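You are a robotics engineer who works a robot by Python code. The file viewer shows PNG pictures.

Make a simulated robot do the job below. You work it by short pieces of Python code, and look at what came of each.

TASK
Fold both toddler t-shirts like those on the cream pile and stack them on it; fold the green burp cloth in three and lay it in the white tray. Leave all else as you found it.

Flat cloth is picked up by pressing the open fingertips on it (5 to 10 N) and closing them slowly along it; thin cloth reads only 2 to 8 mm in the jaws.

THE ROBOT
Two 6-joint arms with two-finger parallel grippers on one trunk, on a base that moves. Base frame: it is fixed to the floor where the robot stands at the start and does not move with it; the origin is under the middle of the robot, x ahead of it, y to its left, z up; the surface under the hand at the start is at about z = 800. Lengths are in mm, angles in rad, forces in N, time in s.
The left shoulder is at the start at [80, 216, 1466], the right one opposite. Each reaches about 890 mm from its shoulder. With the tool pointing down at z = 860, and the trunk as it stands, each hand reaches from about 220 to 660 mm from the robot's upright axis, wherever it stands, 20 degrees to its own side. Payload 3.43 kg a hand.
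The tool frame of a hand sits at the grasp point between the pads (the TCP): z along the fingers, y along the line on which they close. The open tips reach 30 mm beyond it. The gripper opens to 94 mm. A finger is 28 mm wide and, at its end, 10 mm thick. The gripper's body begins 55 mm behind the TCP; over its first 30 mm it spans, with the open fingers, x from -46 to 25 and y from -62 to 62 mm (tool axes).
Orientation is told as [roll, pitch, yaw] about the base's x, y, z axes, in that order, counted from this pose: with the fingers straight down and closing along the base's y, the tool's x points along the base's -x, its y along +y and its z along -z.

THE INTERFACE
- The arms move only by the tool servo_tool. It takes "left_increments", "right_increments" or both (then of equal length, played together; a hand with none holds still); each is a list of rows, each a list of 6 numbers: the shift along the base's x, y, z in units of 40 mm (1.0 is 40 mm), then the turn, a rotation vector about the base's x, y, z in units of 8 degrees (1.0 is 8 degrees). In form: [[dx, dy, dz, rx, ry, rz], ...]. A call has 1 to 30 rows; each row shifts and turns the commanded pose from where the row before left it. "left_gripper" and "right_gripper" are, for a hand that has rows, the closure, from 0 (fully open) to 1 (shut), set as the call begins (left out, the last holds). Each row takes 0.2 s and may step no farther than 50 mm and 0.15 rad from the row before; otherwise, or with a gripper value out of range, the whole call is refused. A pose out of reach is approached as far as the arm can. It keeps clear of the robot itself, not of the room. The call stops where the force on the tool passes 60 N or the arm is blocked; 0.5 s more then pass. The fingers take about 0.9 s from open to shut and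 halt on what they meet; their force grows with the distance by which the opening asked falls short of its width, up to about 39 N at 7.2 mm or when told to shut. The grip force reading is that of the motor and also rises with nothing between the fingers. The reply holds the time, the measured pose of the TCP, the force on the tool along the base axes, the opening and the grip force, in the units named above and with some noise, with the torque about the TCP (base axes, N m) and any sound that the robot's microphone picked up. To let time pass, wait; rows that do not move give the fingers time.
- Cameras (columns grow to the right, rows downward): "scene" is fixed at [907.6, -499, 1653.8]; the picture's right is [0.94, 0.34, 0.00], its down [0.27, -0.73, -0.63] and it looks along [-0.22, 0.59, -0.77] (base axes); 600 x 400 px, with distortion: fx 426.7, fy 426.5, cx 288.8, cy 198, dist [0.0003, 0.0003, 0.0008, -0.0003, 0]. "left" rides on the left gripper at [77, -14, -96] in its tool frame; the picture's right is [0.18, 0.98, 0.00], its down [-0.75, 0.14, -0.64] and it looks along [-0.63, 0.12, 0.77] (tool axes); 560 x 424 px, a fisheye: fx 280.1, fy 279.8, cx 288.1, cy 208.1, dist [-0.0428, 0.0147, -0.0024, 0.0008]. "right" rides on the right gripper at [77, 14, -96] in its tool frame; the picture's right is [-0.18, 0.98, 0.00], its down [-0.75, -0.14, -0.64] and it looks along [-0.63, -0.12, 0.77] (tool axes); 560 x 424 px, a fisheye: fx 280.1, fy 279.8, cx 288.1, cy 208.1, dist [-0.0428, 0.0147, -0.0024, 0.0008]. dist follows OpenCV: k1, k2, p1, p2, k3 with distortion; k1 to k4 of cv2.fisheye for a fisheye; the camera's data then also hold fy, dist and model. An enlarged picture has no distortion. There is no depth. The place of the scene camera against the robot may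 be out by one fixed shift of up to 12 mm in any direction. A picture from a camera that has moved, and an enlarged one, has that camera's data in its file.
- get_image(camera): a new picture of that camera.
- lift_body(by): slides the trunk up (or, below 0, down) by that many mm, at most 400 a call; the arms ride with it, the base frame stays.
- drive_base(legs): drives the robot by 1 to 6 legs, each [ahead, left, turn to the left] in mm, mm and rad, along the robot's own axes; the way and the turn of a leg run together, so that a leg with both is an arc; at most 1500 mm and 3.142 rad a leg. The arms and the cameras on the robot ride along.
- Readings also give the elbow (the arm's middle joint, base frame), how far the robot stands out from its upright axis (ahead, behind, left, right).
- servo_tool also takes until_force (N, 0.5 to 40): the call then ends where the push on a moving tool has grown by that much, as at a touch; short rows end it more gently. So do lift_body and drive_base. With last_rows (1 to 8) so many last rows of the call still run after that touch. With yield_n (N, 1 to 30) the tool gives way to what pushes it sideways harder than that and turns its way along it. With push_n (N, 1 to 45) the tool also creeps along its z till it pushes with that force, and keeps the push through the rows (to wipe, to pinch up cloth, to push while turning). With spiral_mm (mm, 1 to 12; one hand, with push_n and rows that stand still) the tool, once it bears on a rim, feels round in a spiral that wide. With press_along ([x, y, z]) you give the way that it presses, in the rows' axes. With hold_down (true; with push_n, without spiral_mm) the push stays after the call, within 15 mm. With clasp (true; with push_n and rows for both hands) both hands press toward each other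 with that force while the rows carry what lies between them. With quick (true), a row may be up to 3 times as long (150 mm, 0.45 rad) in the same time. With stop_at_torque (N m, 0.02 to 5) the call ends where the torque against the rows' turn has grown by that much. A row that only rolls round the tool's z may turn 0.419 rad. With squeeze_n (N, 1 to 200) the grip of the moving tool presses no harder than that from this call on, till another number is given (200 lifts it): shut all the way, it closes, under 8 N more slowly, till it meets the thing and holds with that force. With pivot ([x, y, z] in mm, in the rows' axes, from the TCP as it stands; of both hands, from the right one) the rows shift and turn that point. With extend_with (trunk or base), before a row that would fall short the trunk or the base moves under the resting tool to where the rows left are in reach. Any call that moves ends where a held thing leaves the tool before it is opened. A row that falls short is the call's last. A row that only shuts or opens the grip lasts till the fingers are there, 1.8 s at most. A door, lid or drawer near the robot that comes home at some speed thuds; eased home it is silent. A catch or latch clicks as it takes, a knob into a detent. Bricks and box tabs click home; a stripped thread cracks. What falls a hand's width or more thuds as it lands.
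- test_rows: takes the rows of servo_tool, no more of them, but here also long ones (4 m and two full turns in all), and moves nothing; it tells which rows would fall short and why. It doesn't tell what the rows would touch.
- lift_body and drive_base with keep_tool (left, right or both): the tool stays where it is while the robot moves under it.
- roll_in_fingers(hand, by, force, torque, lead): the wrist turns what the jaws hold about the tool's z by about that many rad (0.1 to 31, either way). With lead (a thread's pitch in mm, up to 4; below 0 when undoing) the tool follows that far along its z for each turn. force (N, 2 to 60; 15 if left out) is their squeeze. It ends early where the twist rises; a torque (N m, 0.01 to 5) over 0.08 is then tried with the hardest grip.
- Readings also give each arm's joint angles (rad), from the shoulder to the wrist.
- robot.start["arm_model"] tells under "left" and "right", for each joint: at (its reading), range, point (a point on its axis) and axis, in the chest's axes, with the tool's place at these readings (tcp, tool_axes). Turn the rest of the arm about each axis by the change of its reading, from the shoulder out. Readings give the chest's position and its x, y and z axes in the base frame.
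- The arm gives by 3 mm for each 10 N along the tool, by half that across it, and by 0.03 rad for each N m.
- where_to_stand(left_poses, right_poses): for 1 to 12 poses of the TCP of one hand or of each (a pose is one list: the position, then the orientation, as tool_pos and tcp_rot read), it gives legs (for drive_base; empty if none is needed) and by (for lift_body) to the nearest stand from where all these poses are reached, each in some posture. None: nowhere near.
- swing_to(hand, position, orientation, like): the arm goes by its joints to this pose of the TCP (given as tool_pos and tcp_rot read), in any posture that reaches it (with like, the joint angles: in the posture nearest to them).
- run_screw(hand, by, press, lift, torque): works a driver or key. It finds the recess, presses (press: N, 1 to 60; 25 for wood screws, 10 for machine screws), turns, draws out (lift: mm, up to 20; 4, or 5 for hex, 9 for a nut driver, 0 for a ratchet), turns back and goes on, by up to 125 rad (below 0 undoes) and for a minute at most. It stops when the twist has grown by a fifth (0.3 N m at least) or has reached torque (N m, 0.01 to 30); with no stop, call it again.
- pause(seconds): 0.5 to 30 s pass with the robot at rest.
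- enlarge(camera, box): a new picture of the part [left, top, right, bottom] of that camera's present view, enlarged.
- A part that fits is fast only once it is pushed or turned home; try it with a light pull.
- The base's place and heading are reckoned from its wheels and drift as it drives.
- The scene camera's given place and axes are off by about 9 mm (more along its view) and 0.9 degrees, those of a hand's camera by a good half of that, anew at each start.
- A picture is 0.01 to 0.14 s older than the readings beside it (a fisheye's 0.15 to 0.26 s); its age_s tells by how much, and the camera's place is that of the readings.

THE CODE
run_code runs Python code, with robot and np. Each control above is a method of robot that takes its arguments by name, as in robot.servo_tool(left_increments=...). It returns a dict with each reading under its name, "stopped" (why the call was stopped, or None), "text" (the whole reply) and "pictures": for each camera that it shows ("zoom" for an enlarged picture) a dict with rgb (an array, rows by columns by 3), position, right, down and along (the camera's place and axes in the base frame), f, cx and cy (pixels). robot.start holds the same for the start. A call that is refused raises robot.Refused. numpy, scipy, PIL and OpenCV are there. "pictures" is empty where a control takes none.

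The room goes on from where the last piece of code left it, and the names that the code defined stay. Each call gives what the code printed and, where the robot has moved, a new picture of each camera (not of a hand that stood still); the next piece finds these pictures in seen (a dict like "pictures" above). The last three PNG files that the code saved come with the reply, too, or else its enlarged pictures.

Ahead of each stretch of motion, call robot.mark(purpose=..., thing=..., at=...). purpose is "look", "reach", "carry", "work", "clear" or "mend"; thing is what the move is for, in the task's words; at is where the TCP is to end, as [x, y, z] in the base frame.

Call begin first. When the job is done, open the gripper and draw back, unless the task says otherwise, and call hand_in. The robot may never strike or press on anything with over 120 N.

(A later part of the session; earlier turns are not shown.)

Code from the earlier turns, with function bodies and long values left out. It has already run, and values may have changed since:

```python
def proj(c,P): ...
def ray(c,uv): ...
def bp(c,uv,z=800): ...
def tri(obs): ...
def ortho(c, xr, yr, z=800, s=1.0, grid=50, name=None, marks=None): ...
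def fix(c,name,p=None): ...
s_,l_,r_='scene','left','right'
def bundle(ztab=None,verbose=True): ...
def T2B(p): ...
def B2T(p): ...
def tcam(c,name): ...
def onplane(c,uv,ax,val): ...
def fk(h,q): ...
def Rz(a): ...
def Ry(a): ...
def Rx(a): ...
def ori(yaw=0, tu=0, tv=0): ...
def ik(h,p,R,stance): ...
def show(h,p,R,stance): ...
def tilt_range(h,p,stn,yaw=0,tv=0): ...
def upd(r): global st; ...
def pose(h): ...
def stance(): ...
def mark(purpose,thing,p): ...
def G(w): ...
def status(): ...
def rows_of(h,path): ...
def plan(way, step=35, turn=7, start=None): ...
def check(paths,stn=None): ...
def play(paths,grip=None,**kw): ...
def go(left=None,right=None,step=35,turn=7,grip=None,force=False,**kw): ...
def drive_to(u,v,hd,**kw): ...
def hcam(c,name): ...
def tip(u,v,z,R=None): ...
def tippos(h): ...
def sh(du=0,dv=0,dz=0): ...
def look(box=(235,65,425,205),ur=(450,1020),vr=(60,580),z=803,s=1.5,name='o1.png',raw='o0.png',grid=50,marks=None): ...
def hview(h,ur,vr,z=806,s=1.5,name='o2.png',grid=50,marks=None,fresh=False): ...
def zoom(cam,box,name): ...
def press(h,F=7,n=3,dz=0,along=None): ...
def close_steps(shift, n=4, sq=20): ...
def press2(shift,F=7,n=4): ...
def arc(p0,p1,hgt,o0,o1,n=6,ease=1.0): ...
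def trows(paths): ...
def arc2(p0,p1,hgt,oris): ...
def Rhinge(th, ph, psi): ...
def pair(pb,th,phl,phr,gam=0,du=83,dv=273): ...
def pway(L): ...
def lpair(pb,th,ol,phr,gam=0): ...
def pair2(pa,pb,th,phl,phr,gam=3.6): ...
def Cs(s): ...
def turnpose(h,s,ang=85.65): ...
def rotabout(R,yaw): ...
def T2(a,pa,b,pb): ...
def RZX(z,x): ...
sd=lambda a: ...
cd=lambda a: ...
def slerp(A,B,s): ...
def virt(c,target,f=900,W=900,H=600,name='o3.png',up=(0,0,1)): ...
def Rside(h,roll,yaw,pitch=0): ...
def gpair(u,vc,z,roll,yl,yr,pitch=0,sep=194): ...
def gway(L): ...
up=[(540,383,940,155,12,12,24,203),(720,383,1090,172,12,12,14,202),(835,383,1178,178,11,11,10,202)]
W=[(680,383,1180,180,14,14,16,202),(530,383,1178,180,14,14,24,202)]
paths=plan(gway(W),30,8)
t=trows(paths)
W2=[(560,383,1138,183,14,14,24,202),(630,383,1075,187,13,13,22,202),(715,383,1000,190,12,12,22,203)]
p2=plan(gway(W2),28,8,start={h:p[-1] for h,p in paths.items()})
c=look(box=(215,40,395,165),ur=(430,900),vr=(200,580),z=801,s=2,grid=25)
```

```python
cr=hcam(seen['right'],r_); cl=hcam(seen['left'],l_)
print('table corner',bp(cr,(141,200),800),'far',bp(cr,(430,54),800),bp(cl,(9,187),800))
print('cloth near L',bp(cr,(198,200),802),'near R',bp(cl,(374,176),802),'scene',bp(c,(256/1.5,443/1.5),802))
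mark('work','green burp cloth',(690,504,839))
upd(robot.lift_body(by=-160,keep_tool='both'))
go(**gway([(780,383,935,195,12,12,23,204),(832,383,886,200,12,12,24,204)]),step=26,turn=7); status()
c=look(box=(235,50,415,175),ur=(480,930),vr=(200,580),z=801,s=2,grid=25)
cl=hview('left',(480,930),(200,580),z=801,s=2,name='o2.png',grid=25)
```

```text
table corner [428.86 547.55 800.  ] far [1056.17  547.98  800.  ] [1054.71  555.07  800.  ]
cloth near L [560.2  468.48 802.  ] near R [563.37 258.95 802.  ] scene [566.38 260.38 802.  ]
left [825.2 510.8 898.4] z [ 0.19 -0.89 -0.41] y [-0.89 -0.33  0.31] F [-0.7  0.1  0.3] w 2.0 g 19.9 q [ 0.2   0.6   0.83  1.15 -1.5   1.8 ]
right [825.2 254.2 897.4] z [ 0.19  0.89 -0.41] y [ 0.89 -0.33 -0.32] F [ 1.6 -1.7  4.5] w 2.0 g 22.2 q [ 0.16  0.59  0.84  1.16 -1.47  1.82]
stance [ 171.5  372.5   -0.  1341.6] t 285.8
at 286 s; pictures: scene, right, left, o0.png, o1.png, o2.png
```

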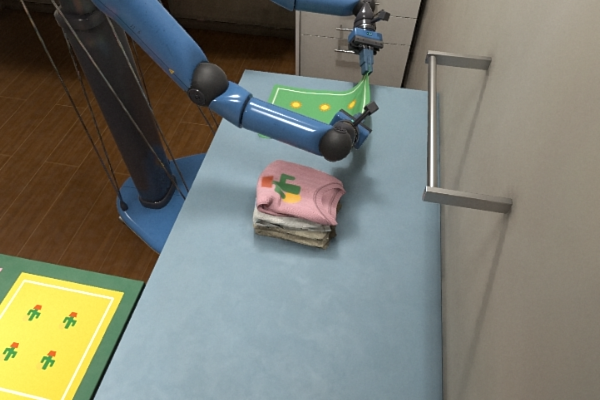

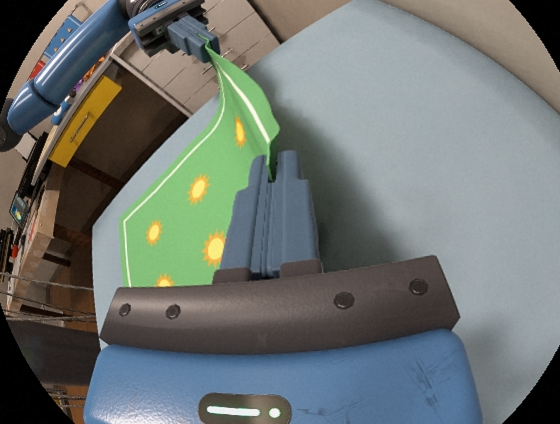

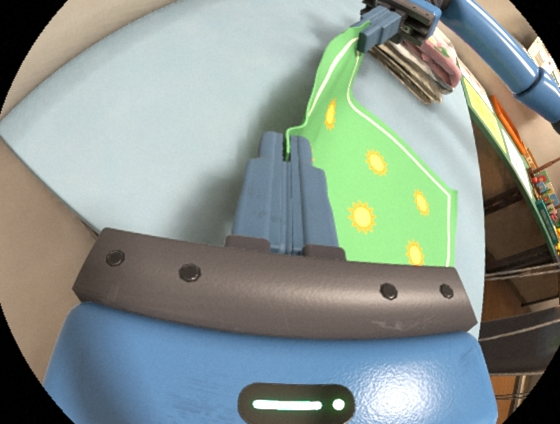

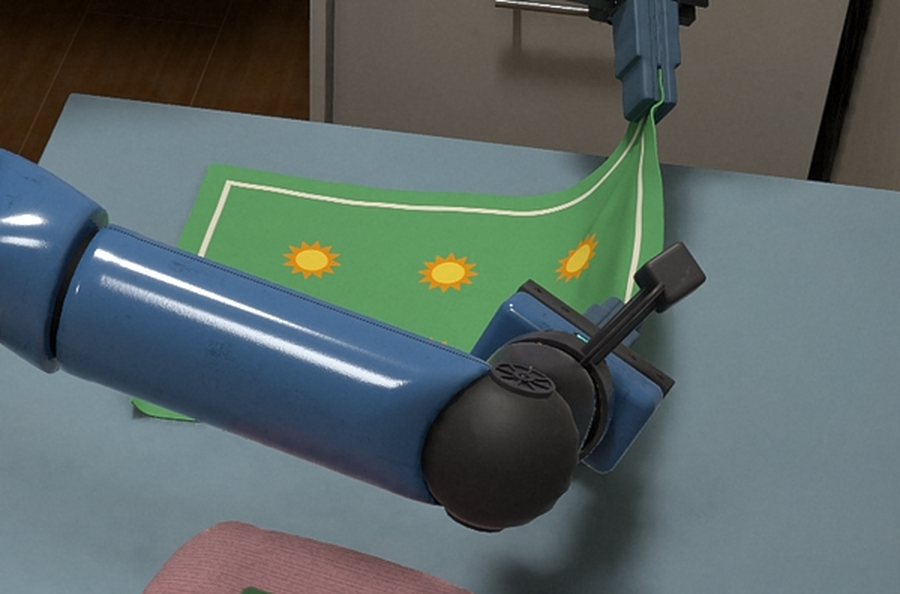

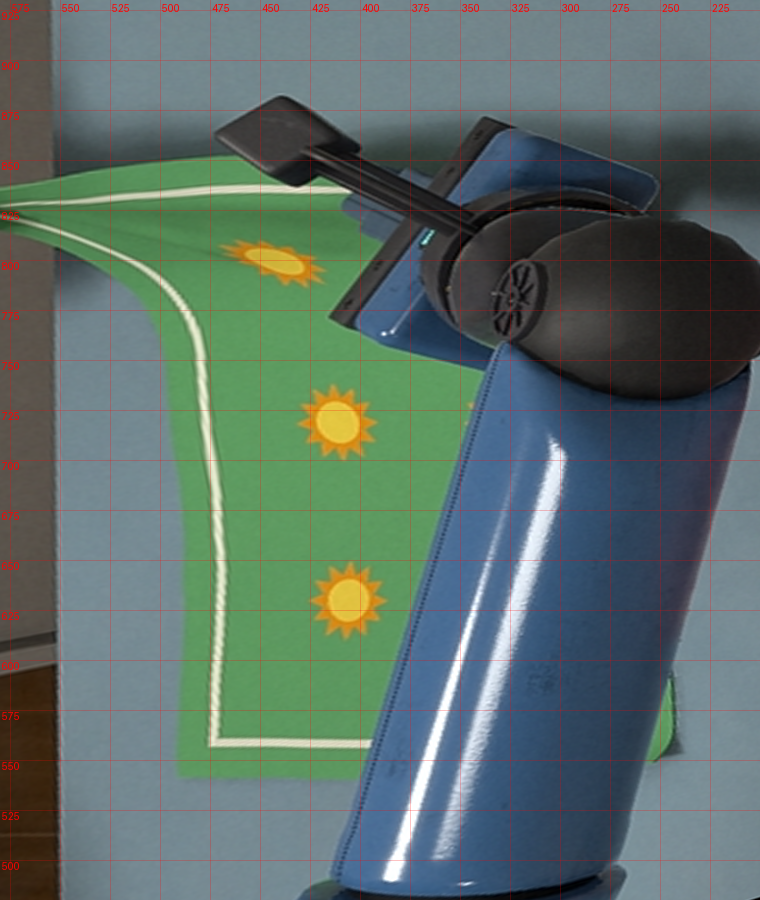

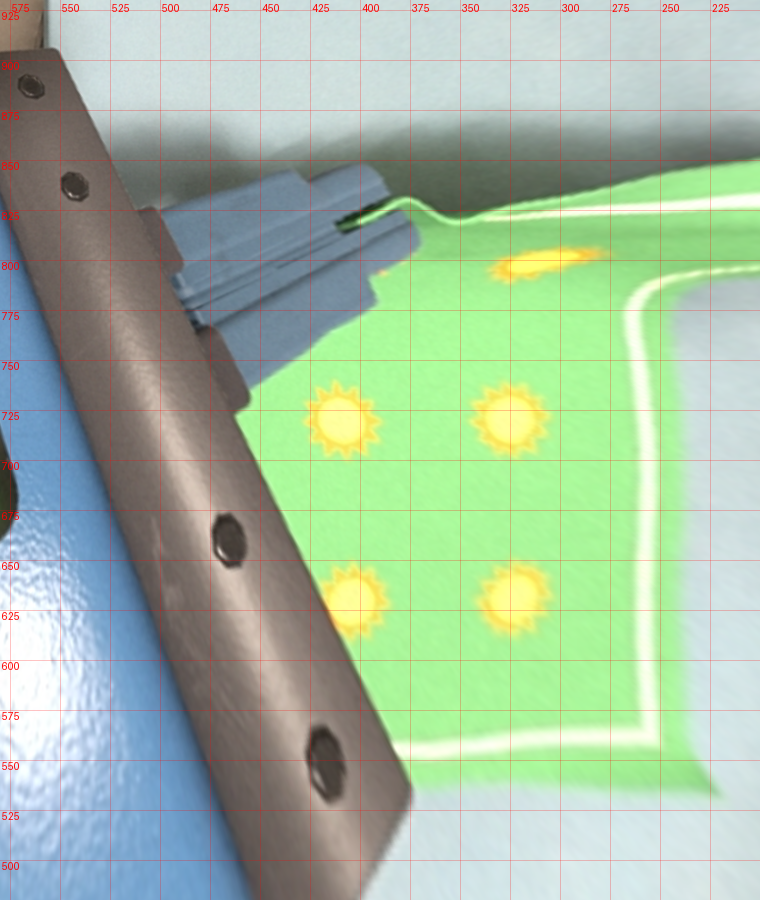

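```python
go(**gway([(790,376,895,176,9,9,28,206),(740,372,882,145,5,5,37,206),(700,370,850,115,2,2,46,207),(683,369,815,92,0,0,50,207)]),step=24,turn=8); status()
c=look(box=(245,65,385,165),ur=(480,860),vr=(200,580),z=803,s=2,grid=25)
```

```text
left [682.3 491.7 837.5] z [-0.   -0.65 -0.76] y [-0.03  0.76 -0.65] F [-0.4 -1.7  1.6] w 2.0 g 20.1 q [ 0.08  0.21  1.47  0.71 -1.71  0.04]
right [682.5 246.4 837.7] z [-0.    0.64 -0.77] y [0.03 0.77 0.64] F [1.2 0.9 3.4] w 2.0 g 22.4 q [ 0.1   0.22  1.47  0.7  -1.72  0.03]
stance [ 171.2  372.5   -0.  1341.6] t 289.3
at 289 s; pictures: scene, right, left, o0.png, o1.png
```

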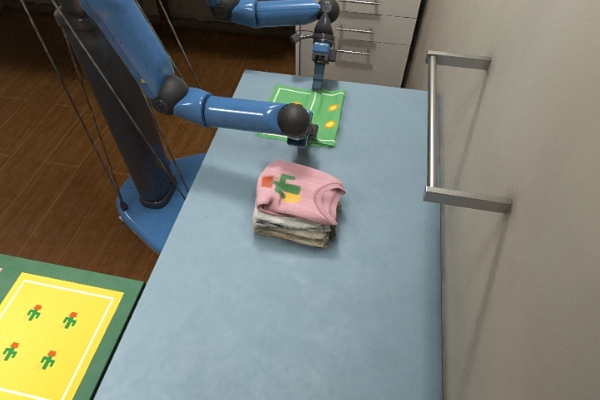

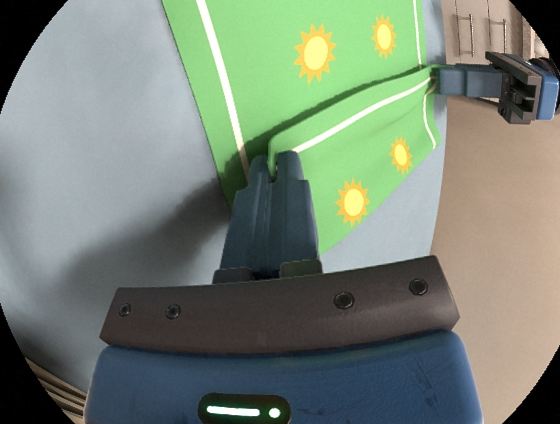

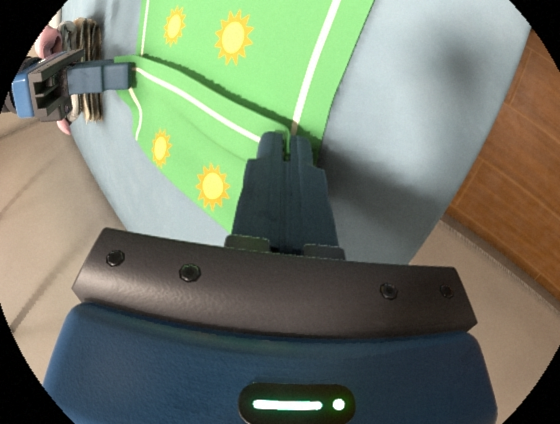

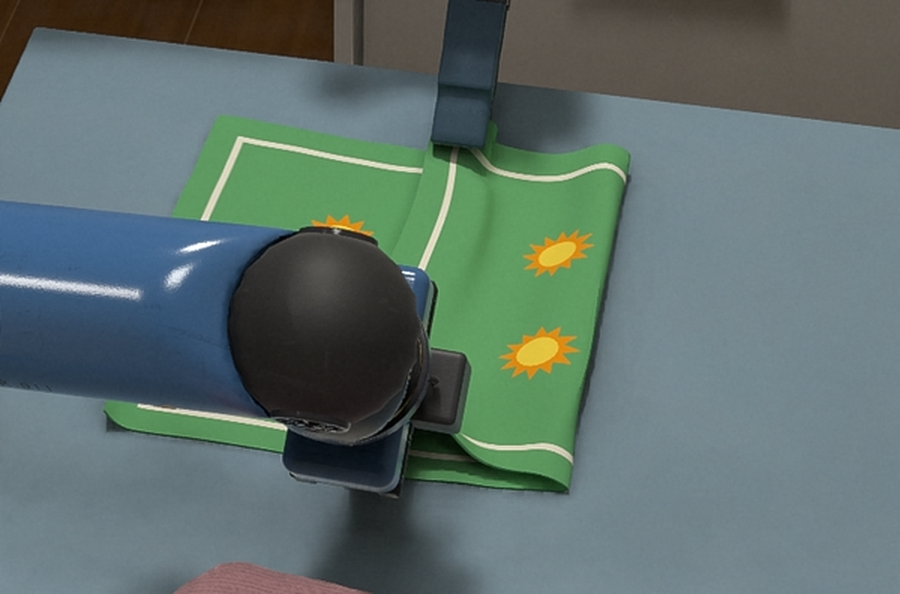

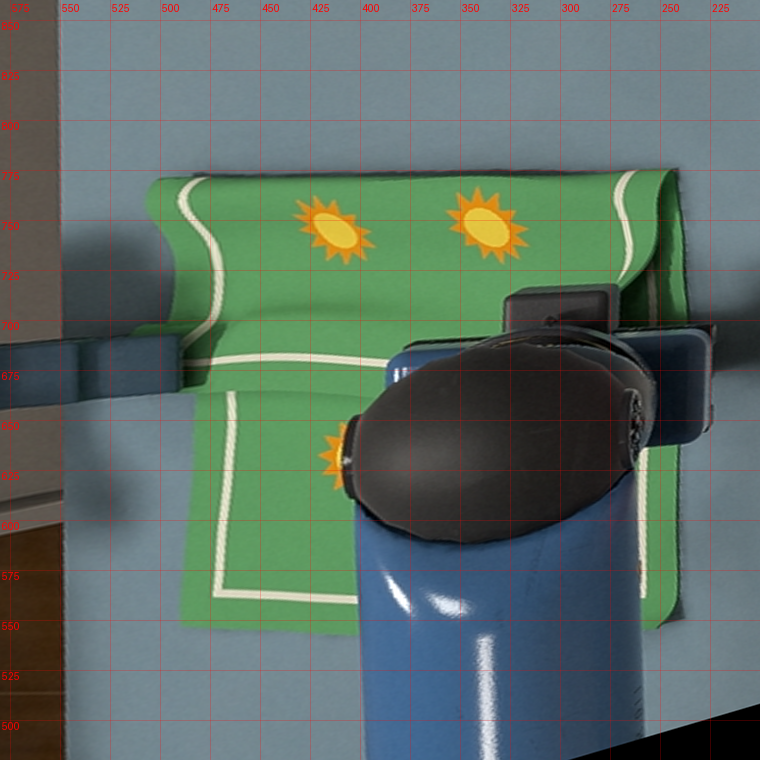

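```python
go(**gway([(684,364,814,91,0,0,50,208)]),step=10)
mark('clear','green burp cloth',(684,520,850))
go(**gway([(684,364,819,91,0,0,50,214),(684,364,820,91,0,0,52,244),(684,364,826,91,0,0,56,276)]),grip={'left':15,'right':15},step=9)
mark('reach','green burp cloth',(554,472,831))
go(left=[tip(640,500,858,ori(-30,0,-16)),tip(556,472,835,ori(-90))],right=[tip(640,230,858,ori(30,0,16)),tip(556,259,835,ori(90))],grip={'left':36,'right':36},step=30,turn=8)
status()
cl=hview('left',(500,800),(350,550),z=802,s=2.5,name='o1.png',grid=20)
cr=hview('right',(500,800),(180,380),z=802,s=2.5,name='o2.png',grid=20)
z=zoom('scene',(245,70,365,160),'o3.png')
```

```text
IK [('left', 6, array([618., 501., 886.]), ['wrist'], array([-0.12,  0.1 ,  1.91,  0.23, -2.01, -0.59])), ('left', 7, array([608., 497., 886.]), ['wrist'], array([-0.15,  0.08,  1.94,  0.19, -2.02, -0.7 ])), ('left', 8, array([598., 492., 884.]), ['wrist'], array([-0.19,  0.06,  1.96,  0.16, -2.03, -0.81]))] 13
Traceback (most recent call last):
  File "code100", line 6, in <module>
    go(left=[tip(640,500,858,ori(-30,0,-16)),tip(556,472,835,ori(-90))],right=[tip(640,230,858,ori(30,0,16)),tip(556,259,835,ori(90))],grip={'left':36,'right':36},step=30,turn=8)
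    ~~^^^^^^^^^^^^^^^^^^^^^^^^^^^^^^^^^^^^^^^^^^^^^^^^^^^^^^^^^^^^^^^^^^^^^^^^^^^^^^^^^^^^^^^^^^^^^^^^^^^^^^^^^^^^^^^^^^^^^^^^^^^^^^^^^^^^^^^^^^^^^^^^^^^^^^^^^^^^^^^^^^^^^^^^^^^^
  File "code14", line 67, in go
    if not force: raise RuntimeError('reach')
                  ^^^^^^^^^^^^^^^^^^^^^^^^^^^
RuntimeError: reach
at 292 s; pictures: scene, right, left
```

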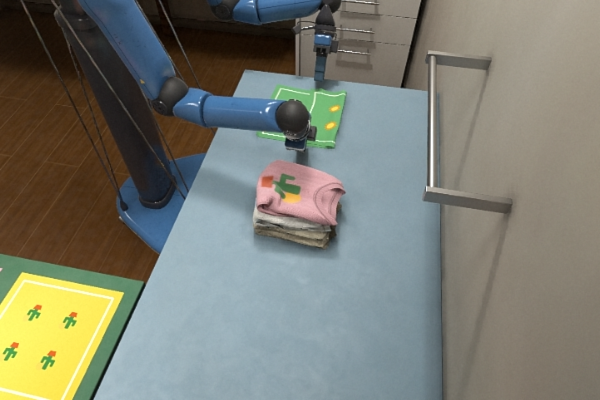

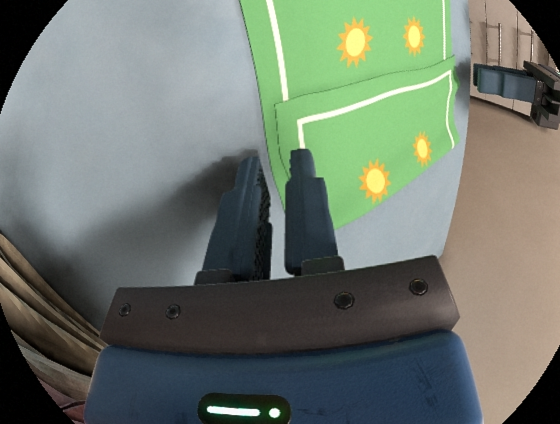

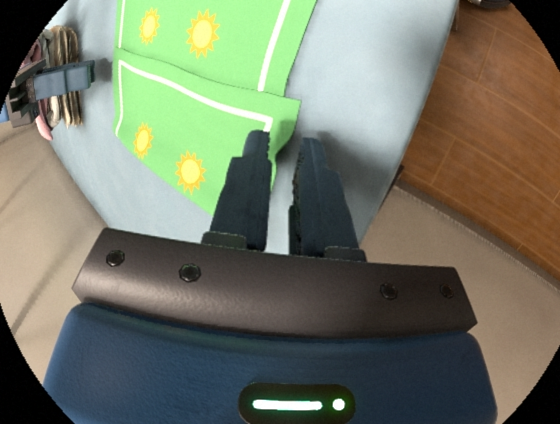

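```python
status()
```

```text
left [683.5 519.2 851. ] z [-0.   -0.56 -0.83] y [-0.02  0.83 -0.56] F [-1.3 -2.1 -1.2] w 15.0 g 0.0 q [ 0.1   0.22  1.54  0.61 -1.79  0.04]
right [683.4 208.7 852. ] z [-0.    0.56 -0.83] y [0.02 0.83 0.56] F [0.9 0.2 0.4] w 15.0 g 0.0 q [ 0.14  0.23  1.54  0.61 -1.81  0.01]
stance [ 171.4  372.5   -0.  1341.6] t 291.6
at 292 s; pictures: none, as the robot has not moved
```

```python
c=look(ur=(480,860),vr=(180,560),s=2.2)
cl=hview('left',(480,860),(180,560),z=803,s=2.2,name='o2.png')
cr=hview('right',(480,860),(180,560),z=803,s=2.2,name='o3.png')
```

```text
at 292 s; pictures: o1.png, o2.png, o3.png
```

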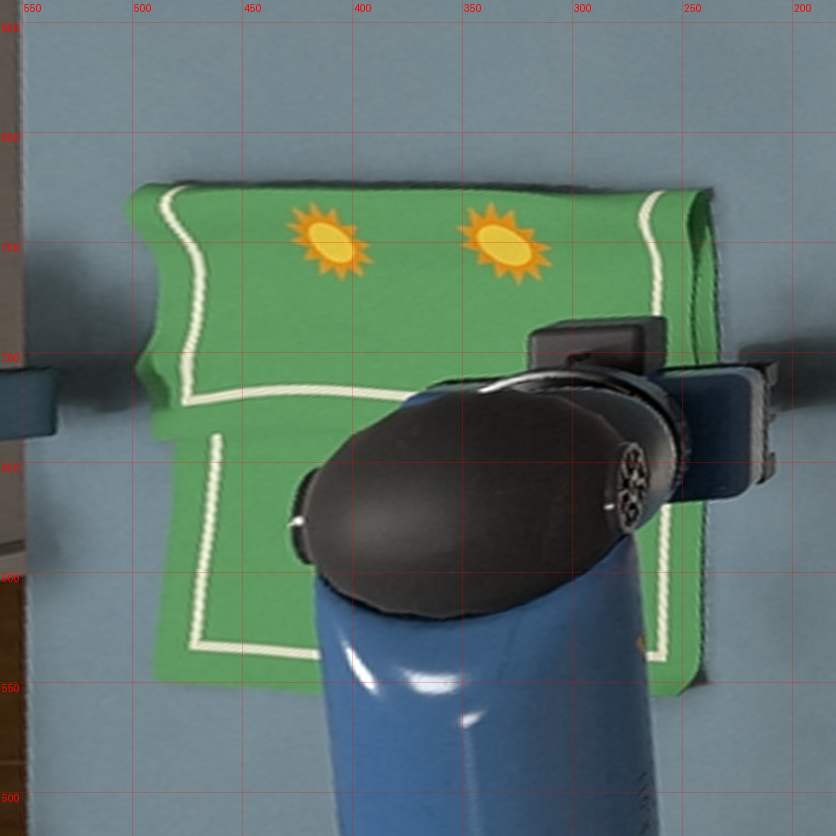

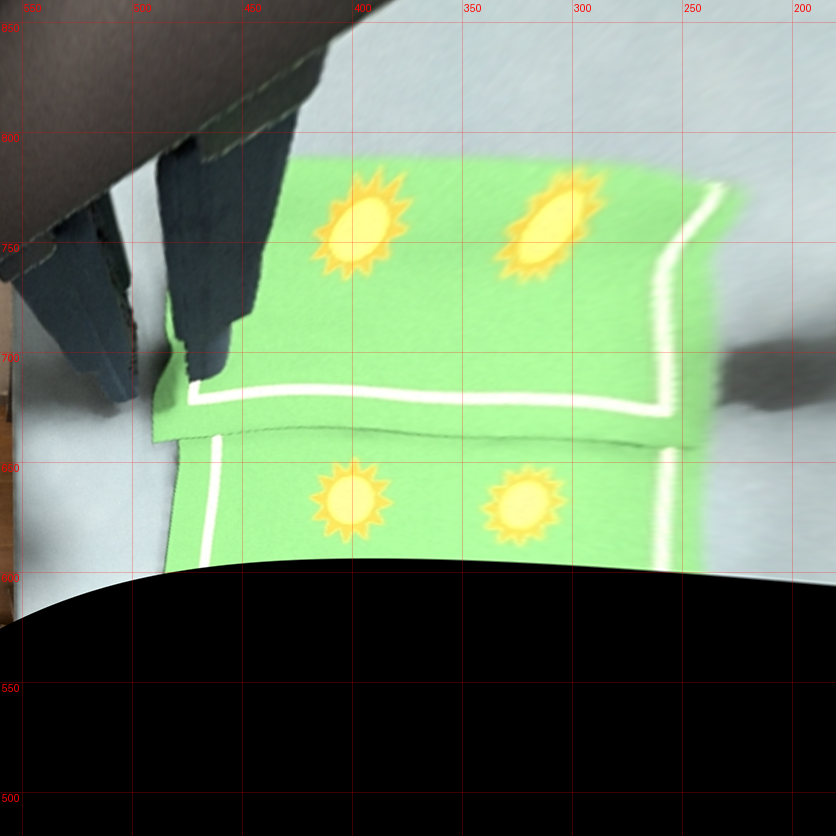

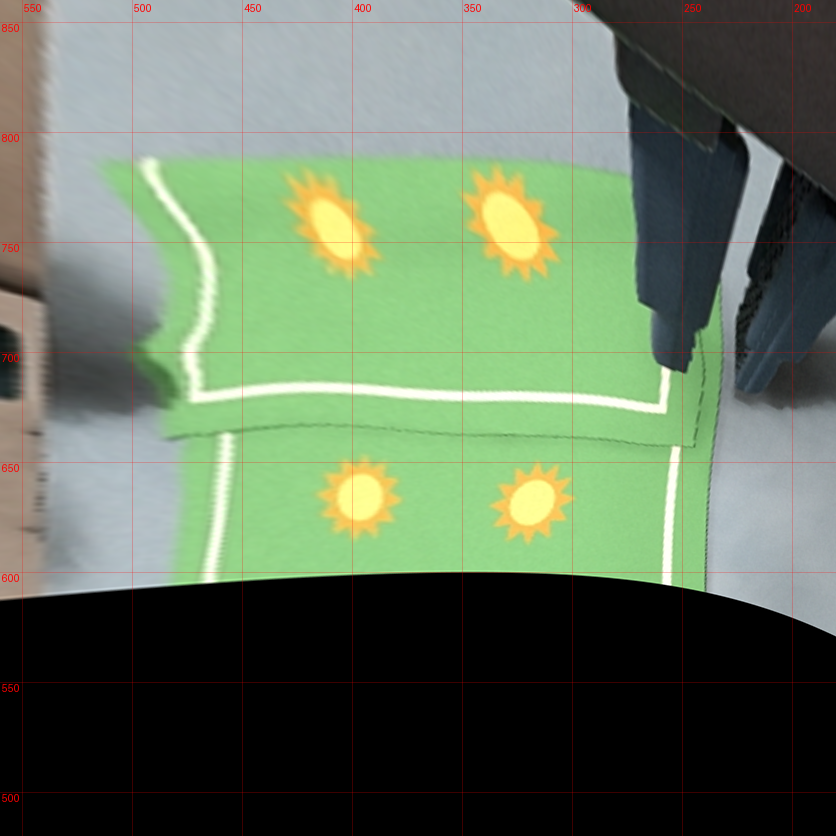

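```python
stn=stance()
wl=[tip(640,500,846,ori(-30,4,-16)),tip(575,476,836,ori(-80,5,0)),tip(558,472,822,ori(-90,3))]
wr=[tip(640,230,846,ori(30,4,16)),tip(573,256,836,ori(80,5,0)),tip(555,259,822,ori(90,3))]
pp=plan({'left':wl,'right':wr}); print(len(pp['left']),check(pp)); t=trows(pp)
for H in (1341.6,1360,1380):
  print(H)
  for h,y,v in (('left',-90,472),('right',90,259)):
    oris=[(y,12,0),(y,14,0),(y,8,0),(y,-6,0),(y,-18,0),(y,-25,0)]
    w=[tip(568,v,802,ori(y))]+arc2((568,v,802),(744,v,818),68,oris)+[tip(775,v,824,ori(y,-25))]
    if h=='left':
        for p,R in w: show(h,p,R,(stn[0],stn[1],0,H))
```

```text
15 []
every row is in reach
1341.6
l [568. 472. 832.] d=455 [-0.35 -0.04  1.91  0.   -1.87 -1.22] el [273. 580. 978.] []
l [579. 472. 867.] d=412 [-0.39 -0.1   2.07 -0.08 -1.78 -1.21] el [252. 588. 977.] []
l [609. 472. 894.] d=413 [-0.36 -0.02  2.07 -0.09 -1.82 -1.24] el [280. 577. 979.] []
l [652. 472. 908.] d=453 [-0.3   0.16  1.92 -0.04 -1.94 -1.29] el [341. 560. 990.] []
l [699. 472. 902.] d=537 [-0.24  0.4   1.55  0.03 -2.05 -1.32] el [ 421.  546. 1022.] ['wrist']
l [736. 472. 879.] d=621 [-0.21  0.62  1.08  0.07 -2.01 -1.34] el [ 487.  538. 1068.] ['wrist']
l [757. 472. 845.] d=679 [-0.19  0.88  0.47  0.08 -1.77 -1.38] el [ 548.  530. 1139.] ['far']
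l [788. 472. 851.] d=703 [-0.18  1.02  0.22  0.08 -1.67 -1.4 ] el [ 574.  528. 1184.] ['far']
1360
l [568. 472. 832.] d=467 [-0.35 -0.05  1.86 -0.   -1.81 -1.22] el [270. 581. 996.] []
l [579. 472. 867.] d=425 [-0.39 -0.11  2.02 -0.08 -1.72 -1.2 ] el [248. 590. 996.] []
l [609. 472. 894.] d=424 [-0.36 -0.03  2.03 -0.09 -1.76 -1.24] el [274. 579. 997.] []
l [652. 472. 908.] d=463 [-0.3   0.14  1.88 -0.04 -1.89 -1.28] el [ 335.  562. 1006.] []
l [699. 472. 902.] d=546 [-0.24  0.39  1.51  0.03 -2.   -1.32] el [ 417.  547. 1038.] ['wrist']
l [736. 472. 879.] d=629 [-0.21  0.62  1.02  0.07 -1.95 -1.35] el [ 487.  538. 1087.] []
l [757. 472. 845.] d=687 [-0.19  0.97  0.22  0.08 -1.62 -1.39] el [ 565.  527. 1186.] ['far']
l [788. 472. 851.] d=711 [-0.18  1.    0.22  0.08 -1.65 -1.4 ] el [ 570.  529. 1195.] ['far']
1380
l [568. 472. 832.] d=481 [-0.35 -0.05  1.8   0.   -1.75 -1.22] el [ 268.  582. 1016.] []
l [579. 472. 867.] d=439 [-0.39 -0.12  1.97 -0.08 -1.65 -1.2 ] el [ 244.  591. 1016.] []
l [609. 472. 894.] d=437 [-0.36 -0.05  1.98 -0.09 -1.7  -1.23] el [ 269.  581. 1016.] []
l [652. 472. 908.] d=474 [-0.3   0.12  1.83 -0.04 -1.82 -1.28] el [ 329.  564. 1025.] []
l [699. 472. 902.] d=555 [-0.24  0.38  1.47  0.03 -1.94 -1.32] el [ 414.  548. 1057.] []
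l [736. 472. 879.] d=639 [-0.21  0.63  0.95  0.07 -1.89 -1.35] el [ 489.  538. 1108.] []
l [757. 472. 845.] d=697 [-0.19  0.94  0.22  0.08 -1.59 -1.39] el [ 561.  527. 1198.] ['far']
l [788. 472. 851.] d=721 [-0.18  0.97  0.22  0.08 -1.62 -1.4 ] el [ 566.  529. 1207.] ['far']
at 292 s; pictures: scene
```

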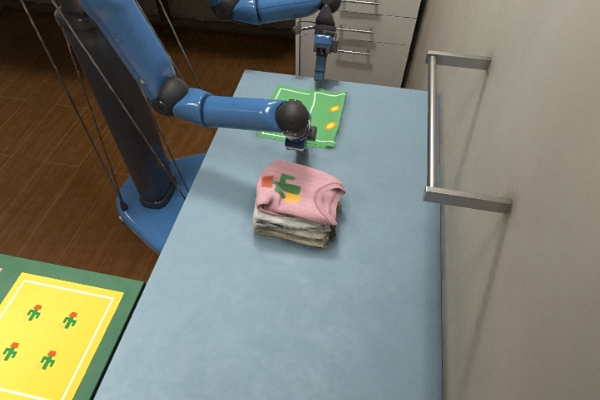

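```python
mark('reach','green burp cloth',(557,365,832))
play(pp,grip={'left':36,'right':36})
status()
cl=hview('left',(490,650),(400,560),z=802,s=5,name='o2.png',grid=20)
cr=hview('right',(490,650),(180,340),z=802,s=5,name='o3.png',grid=20)
print(tippos('left'),tippos('right'))
```

```text
left [556.2 472.2 851.9] z [ 0.05 -0.   -1.  ] y [ 1.   -0.01  0.05] F [ 2.2 -1.1 -0.5] w 36.0 g 0.1 q [-0.37 -0.08  2.02 -0.01 -1.89 -1.21]
right [553.8 259.2 851.7] z [ 0.05  0.   -1.  ] y [-1.   -0.   -0.05] F [ 0.1 -0.5  2.5] w 36.0 g 0.0 q [-0.34 -0.1   2.04 -0.02 -1.89 -1.24]
stance [ 171.2  372.4   -0.  1341.6] t 295.1
[557.69 472.06 821.94] [555.31 259.19 821.74]
at 295 s; pictures: scene, right, left, o2.png, o3.png
```

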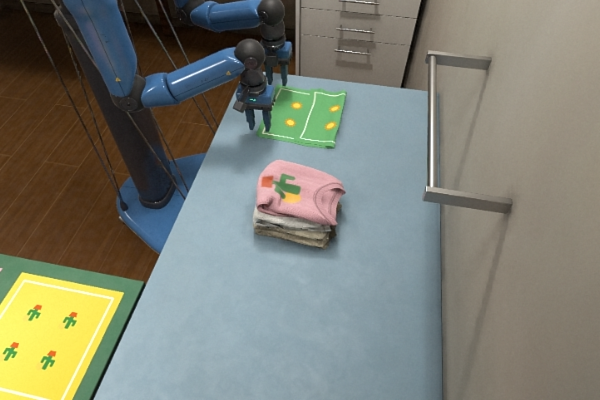

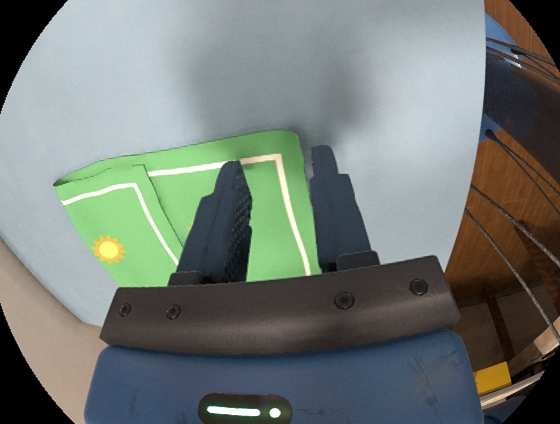

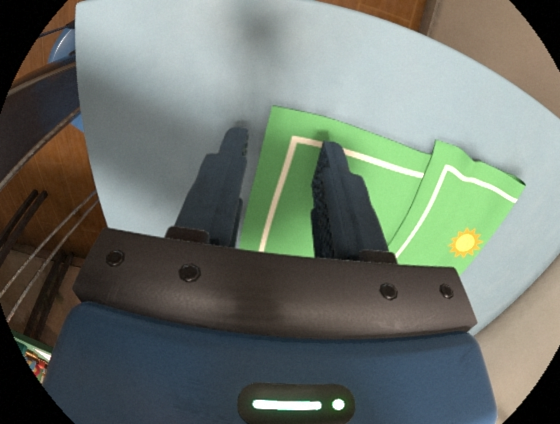

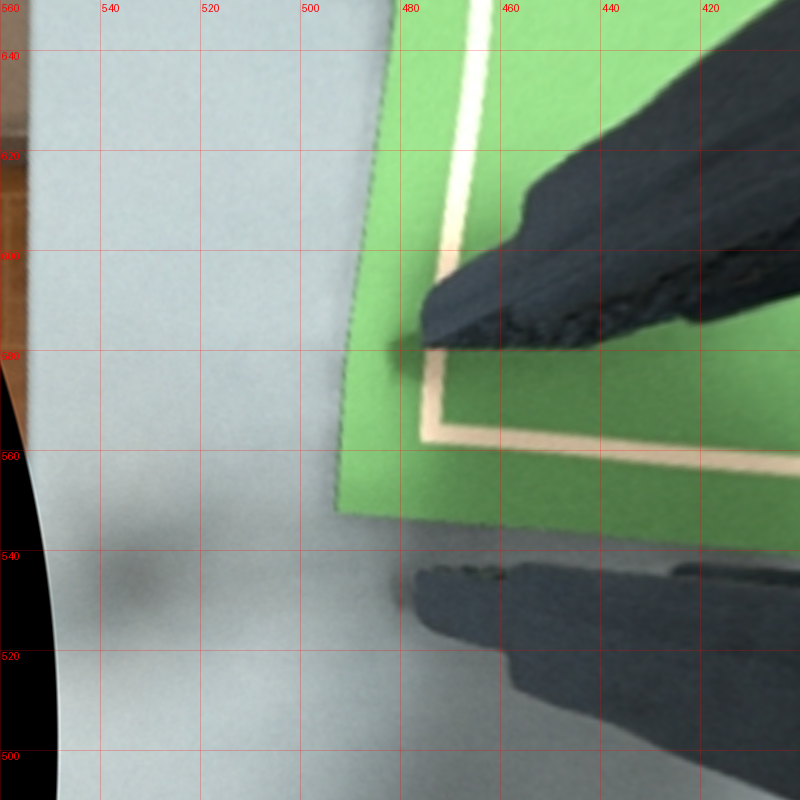

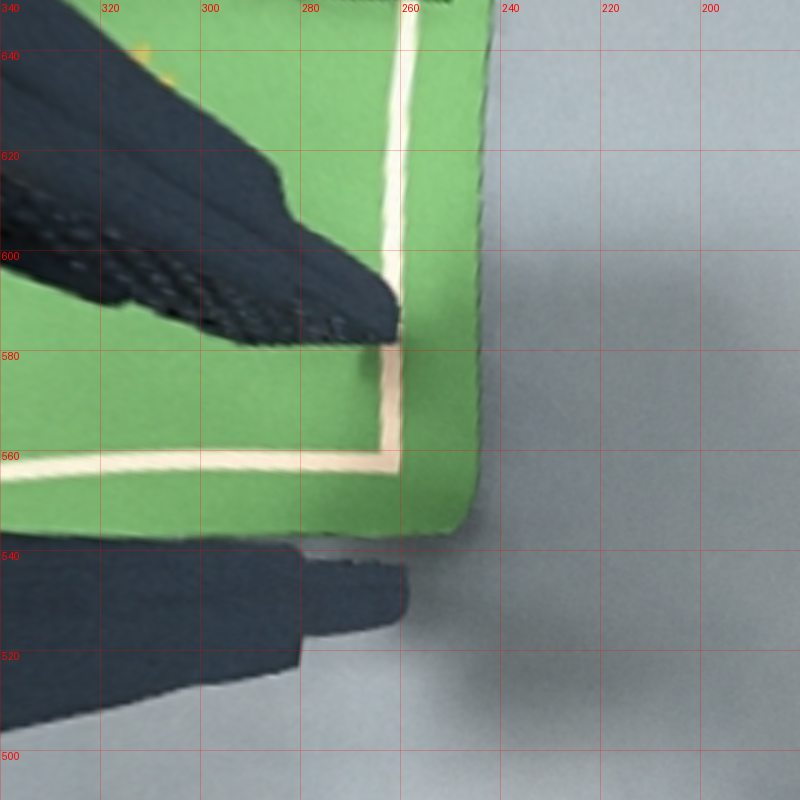

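```python
go(left=[tip(556,474,808,ori(-90))],right=[tip(553,262,808,ori(90))],step=20)
press2({'left':(0,0,-6),'right':(0,0,-6)})
close_steps({'left':(13,0,0),'right':(13,0,0)},n=4,sq=20)
status(); print(tippos('left'),tippos('right'))
```

```text
press [('left', 7.2, 800.6), ('right', 2.9, 801.5)]
 again right 7.1 [552.76 261.94 801.1 ]
[('left', 27.9, 9.6, np.float64(800.6)), ('right', 28.0, 4.6, np.float64(801.2))] 298.5
[('left', 19.6, 10.7, np.float64(800.7)), ('right', 18.8, 4.3, np.float64(801.2))] 299.1
[('left', 11.3, 8.4, np.float64(800.7)), ('right', 11.8, 4.5, np.float64(801.1))] 299.6
[('left', 2.5, 7.7, np.float64(800.8)), ('right', 2.0, 7.3, np.float64(801.2))] 300.5
left [568.7 473.2 830.8] z [ 0.01  0.   -1.  ] y [1.   0.01 0.01] F [-3.6  1.1  7.7] w 2.5 g 21.2 q [-0.35 -0.04  1.91 -0.01 -1.86 -1.22]
right [565.2 262.  831.2] z [ 0.  0. -1.] y [-1. -0. -0.] F [-1.9 -0.9  7.3] w 2.0 g 9.3 q [-0.32 -0.05  1.92  0.   -1.87 -1.25]
stance [ 169.8  372.5   -0.  1341.6] t 300.5
[568.92 473.22 800.8 ] [565.31 262.11 801.2 ]
at 300 s; pictures: scene, right, left
```

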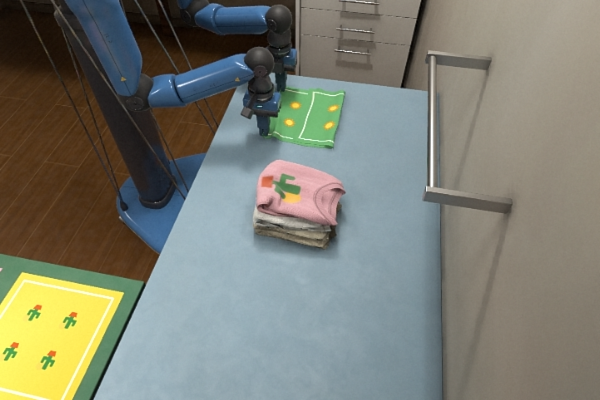

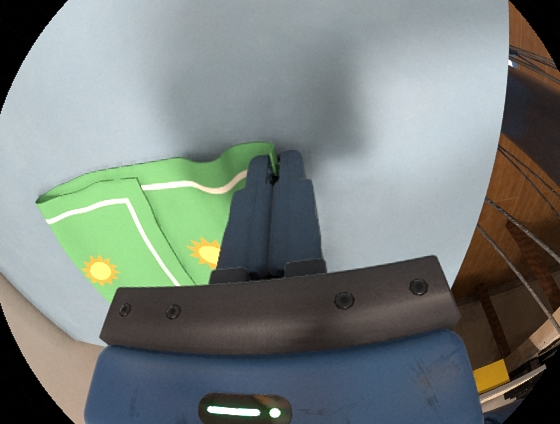

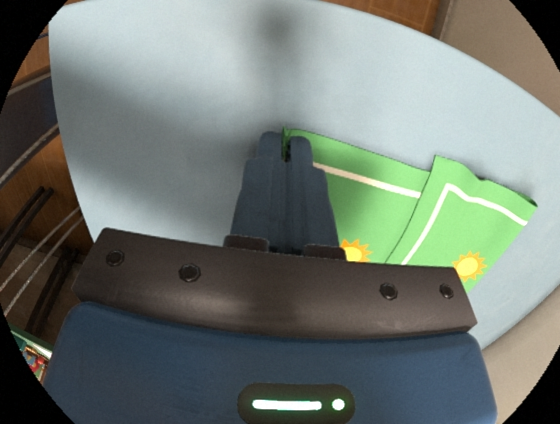

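```python
zoom('left',(220,90,360,230),'z1.png'); zoom('right',(200,100,340,240),'z2.png')
c=look(ur=(480,860),vr=(180,560),s=2.2,raw=None)
```

```text
at 301 s; pictures: z1.png, z2.png, o1.png
```

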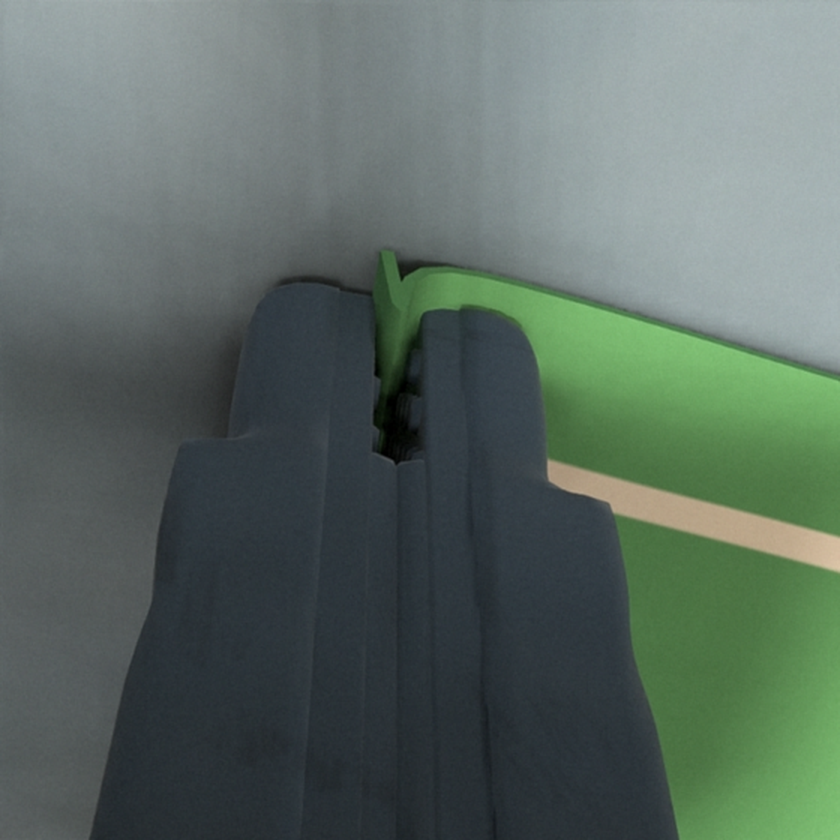

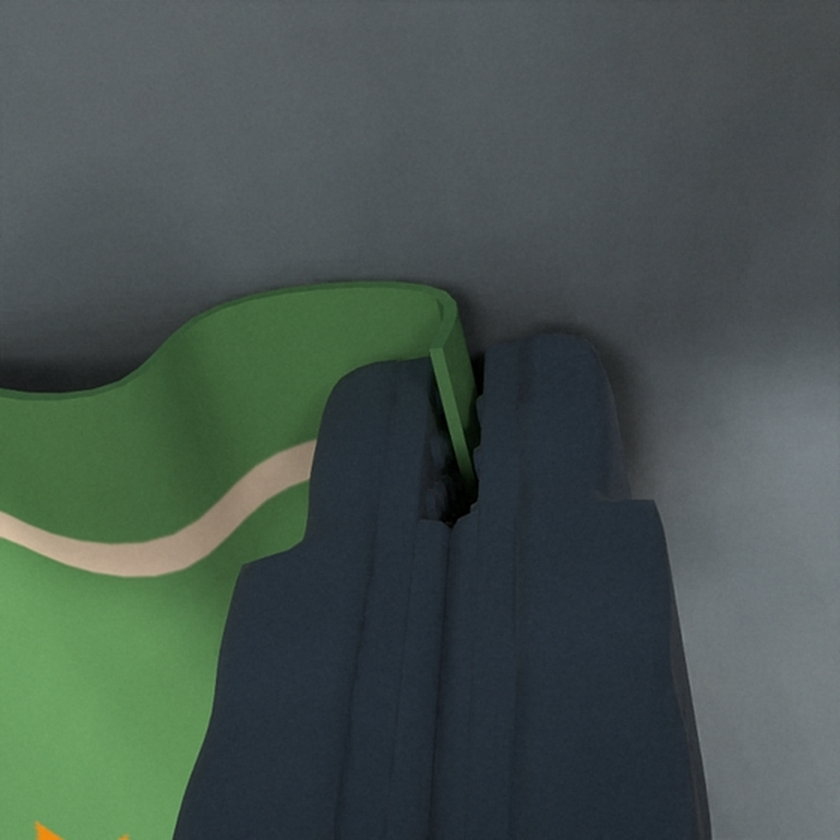

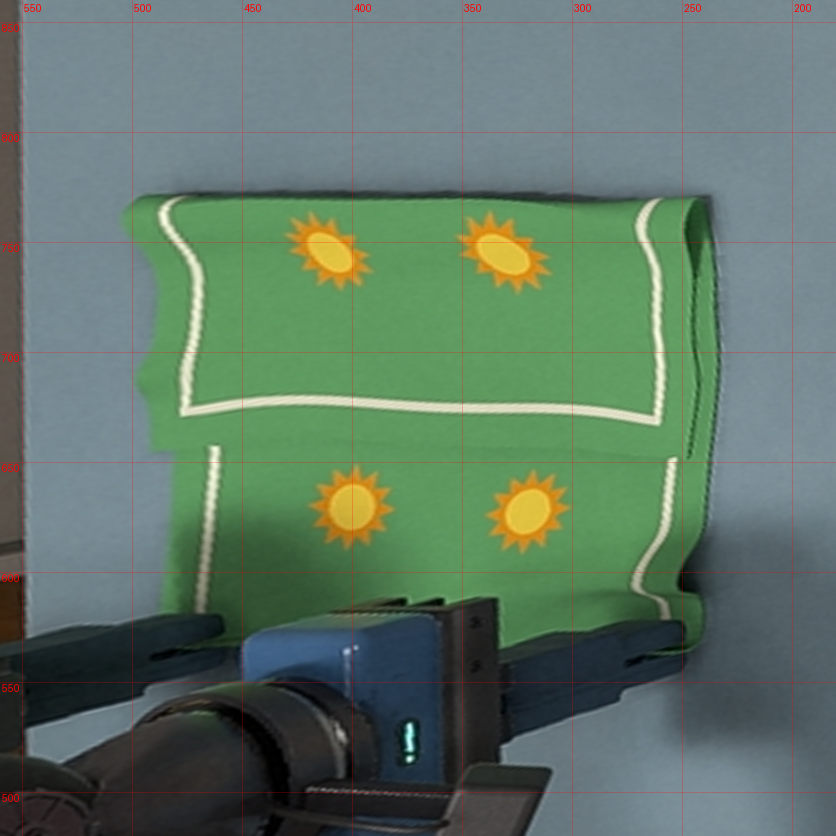

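```python
def mk(h,y,p1):
    oris=[(y,10,0),(y,13,0),(y,9,0),(y,0,0),(y,-11,0),(y,-23,0)]
    return arc2(tippos(h),p1,62,oris)
pp=plan({'left':mk('left',-90,(731,469,819)),'right':mk('right',90,(738,258,819))},step=22,turn=6)
bad=check(pp); print(len(pp['left']),bad); t=trows(pp)
if 'every row' in t['text']:
    mark('work','green burp cloth',(746,364,846))
    play(pp)
    status(); print(tippos('left'),tippos('right'))
    c=look(ur=(520,860),vr=(180,560),s=2.2,raw=None)
    cl=hview('left',(620,820),(380,560),z=808,s=4,name='o2.png',grid=20)
    cr=hview('right',(620,820),(180,360),z=808,s=4,name='o3.png',grid=20)
```

```text
12 [('left', 7, array([689., 470., 897.]), ['wrist'], array([-0.26,  0.33,  1.65,  0.  , -1.99, -1.31])), ('left', 8, array([708., 470., 888.]), ['wrist'], array([-0.24,  0.42,  1.47,  0.03, -2.  , -1.32])), ('right', 7, array([694., 259., 897.]), ['wrist'], array([-0.22,  0.33,  1.65, -0.  , -1.99,  1.34])), ('right', 8, array([713., 259., 888.]), ['wrist'], array([-0.21,  0.43,  1.47, -0.02, -2.  ,  1.36]))]
every row is in reach
left [743.6 469.6 842.7] z [-0.4   0.   -0.92] y [ 0.92 -0.   -0.4 ] F [-1.9 -1.1 -1.2] w 2.5 g 21.2 q [-0.2   0.75  0.72  0.08 -1.87 -1.36]
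right [751.1 257.6 844. ] z [-0.39 -0.   -0.92] y [-0.92  0.    0.39] F [-1.2  1.6  0.1] w 2.0 g 18.3 q [-0.17  0.76  0.7   0.07 -1.85 -1.39]
stance [ 171.4  372.5   -0.  1341.6] t 304.3
[731.68 469.57 815.15] [739.51 257.48 816.35]
at 304 s; pictures: scene, right, left, o1.png, o2.png, o3.png
```

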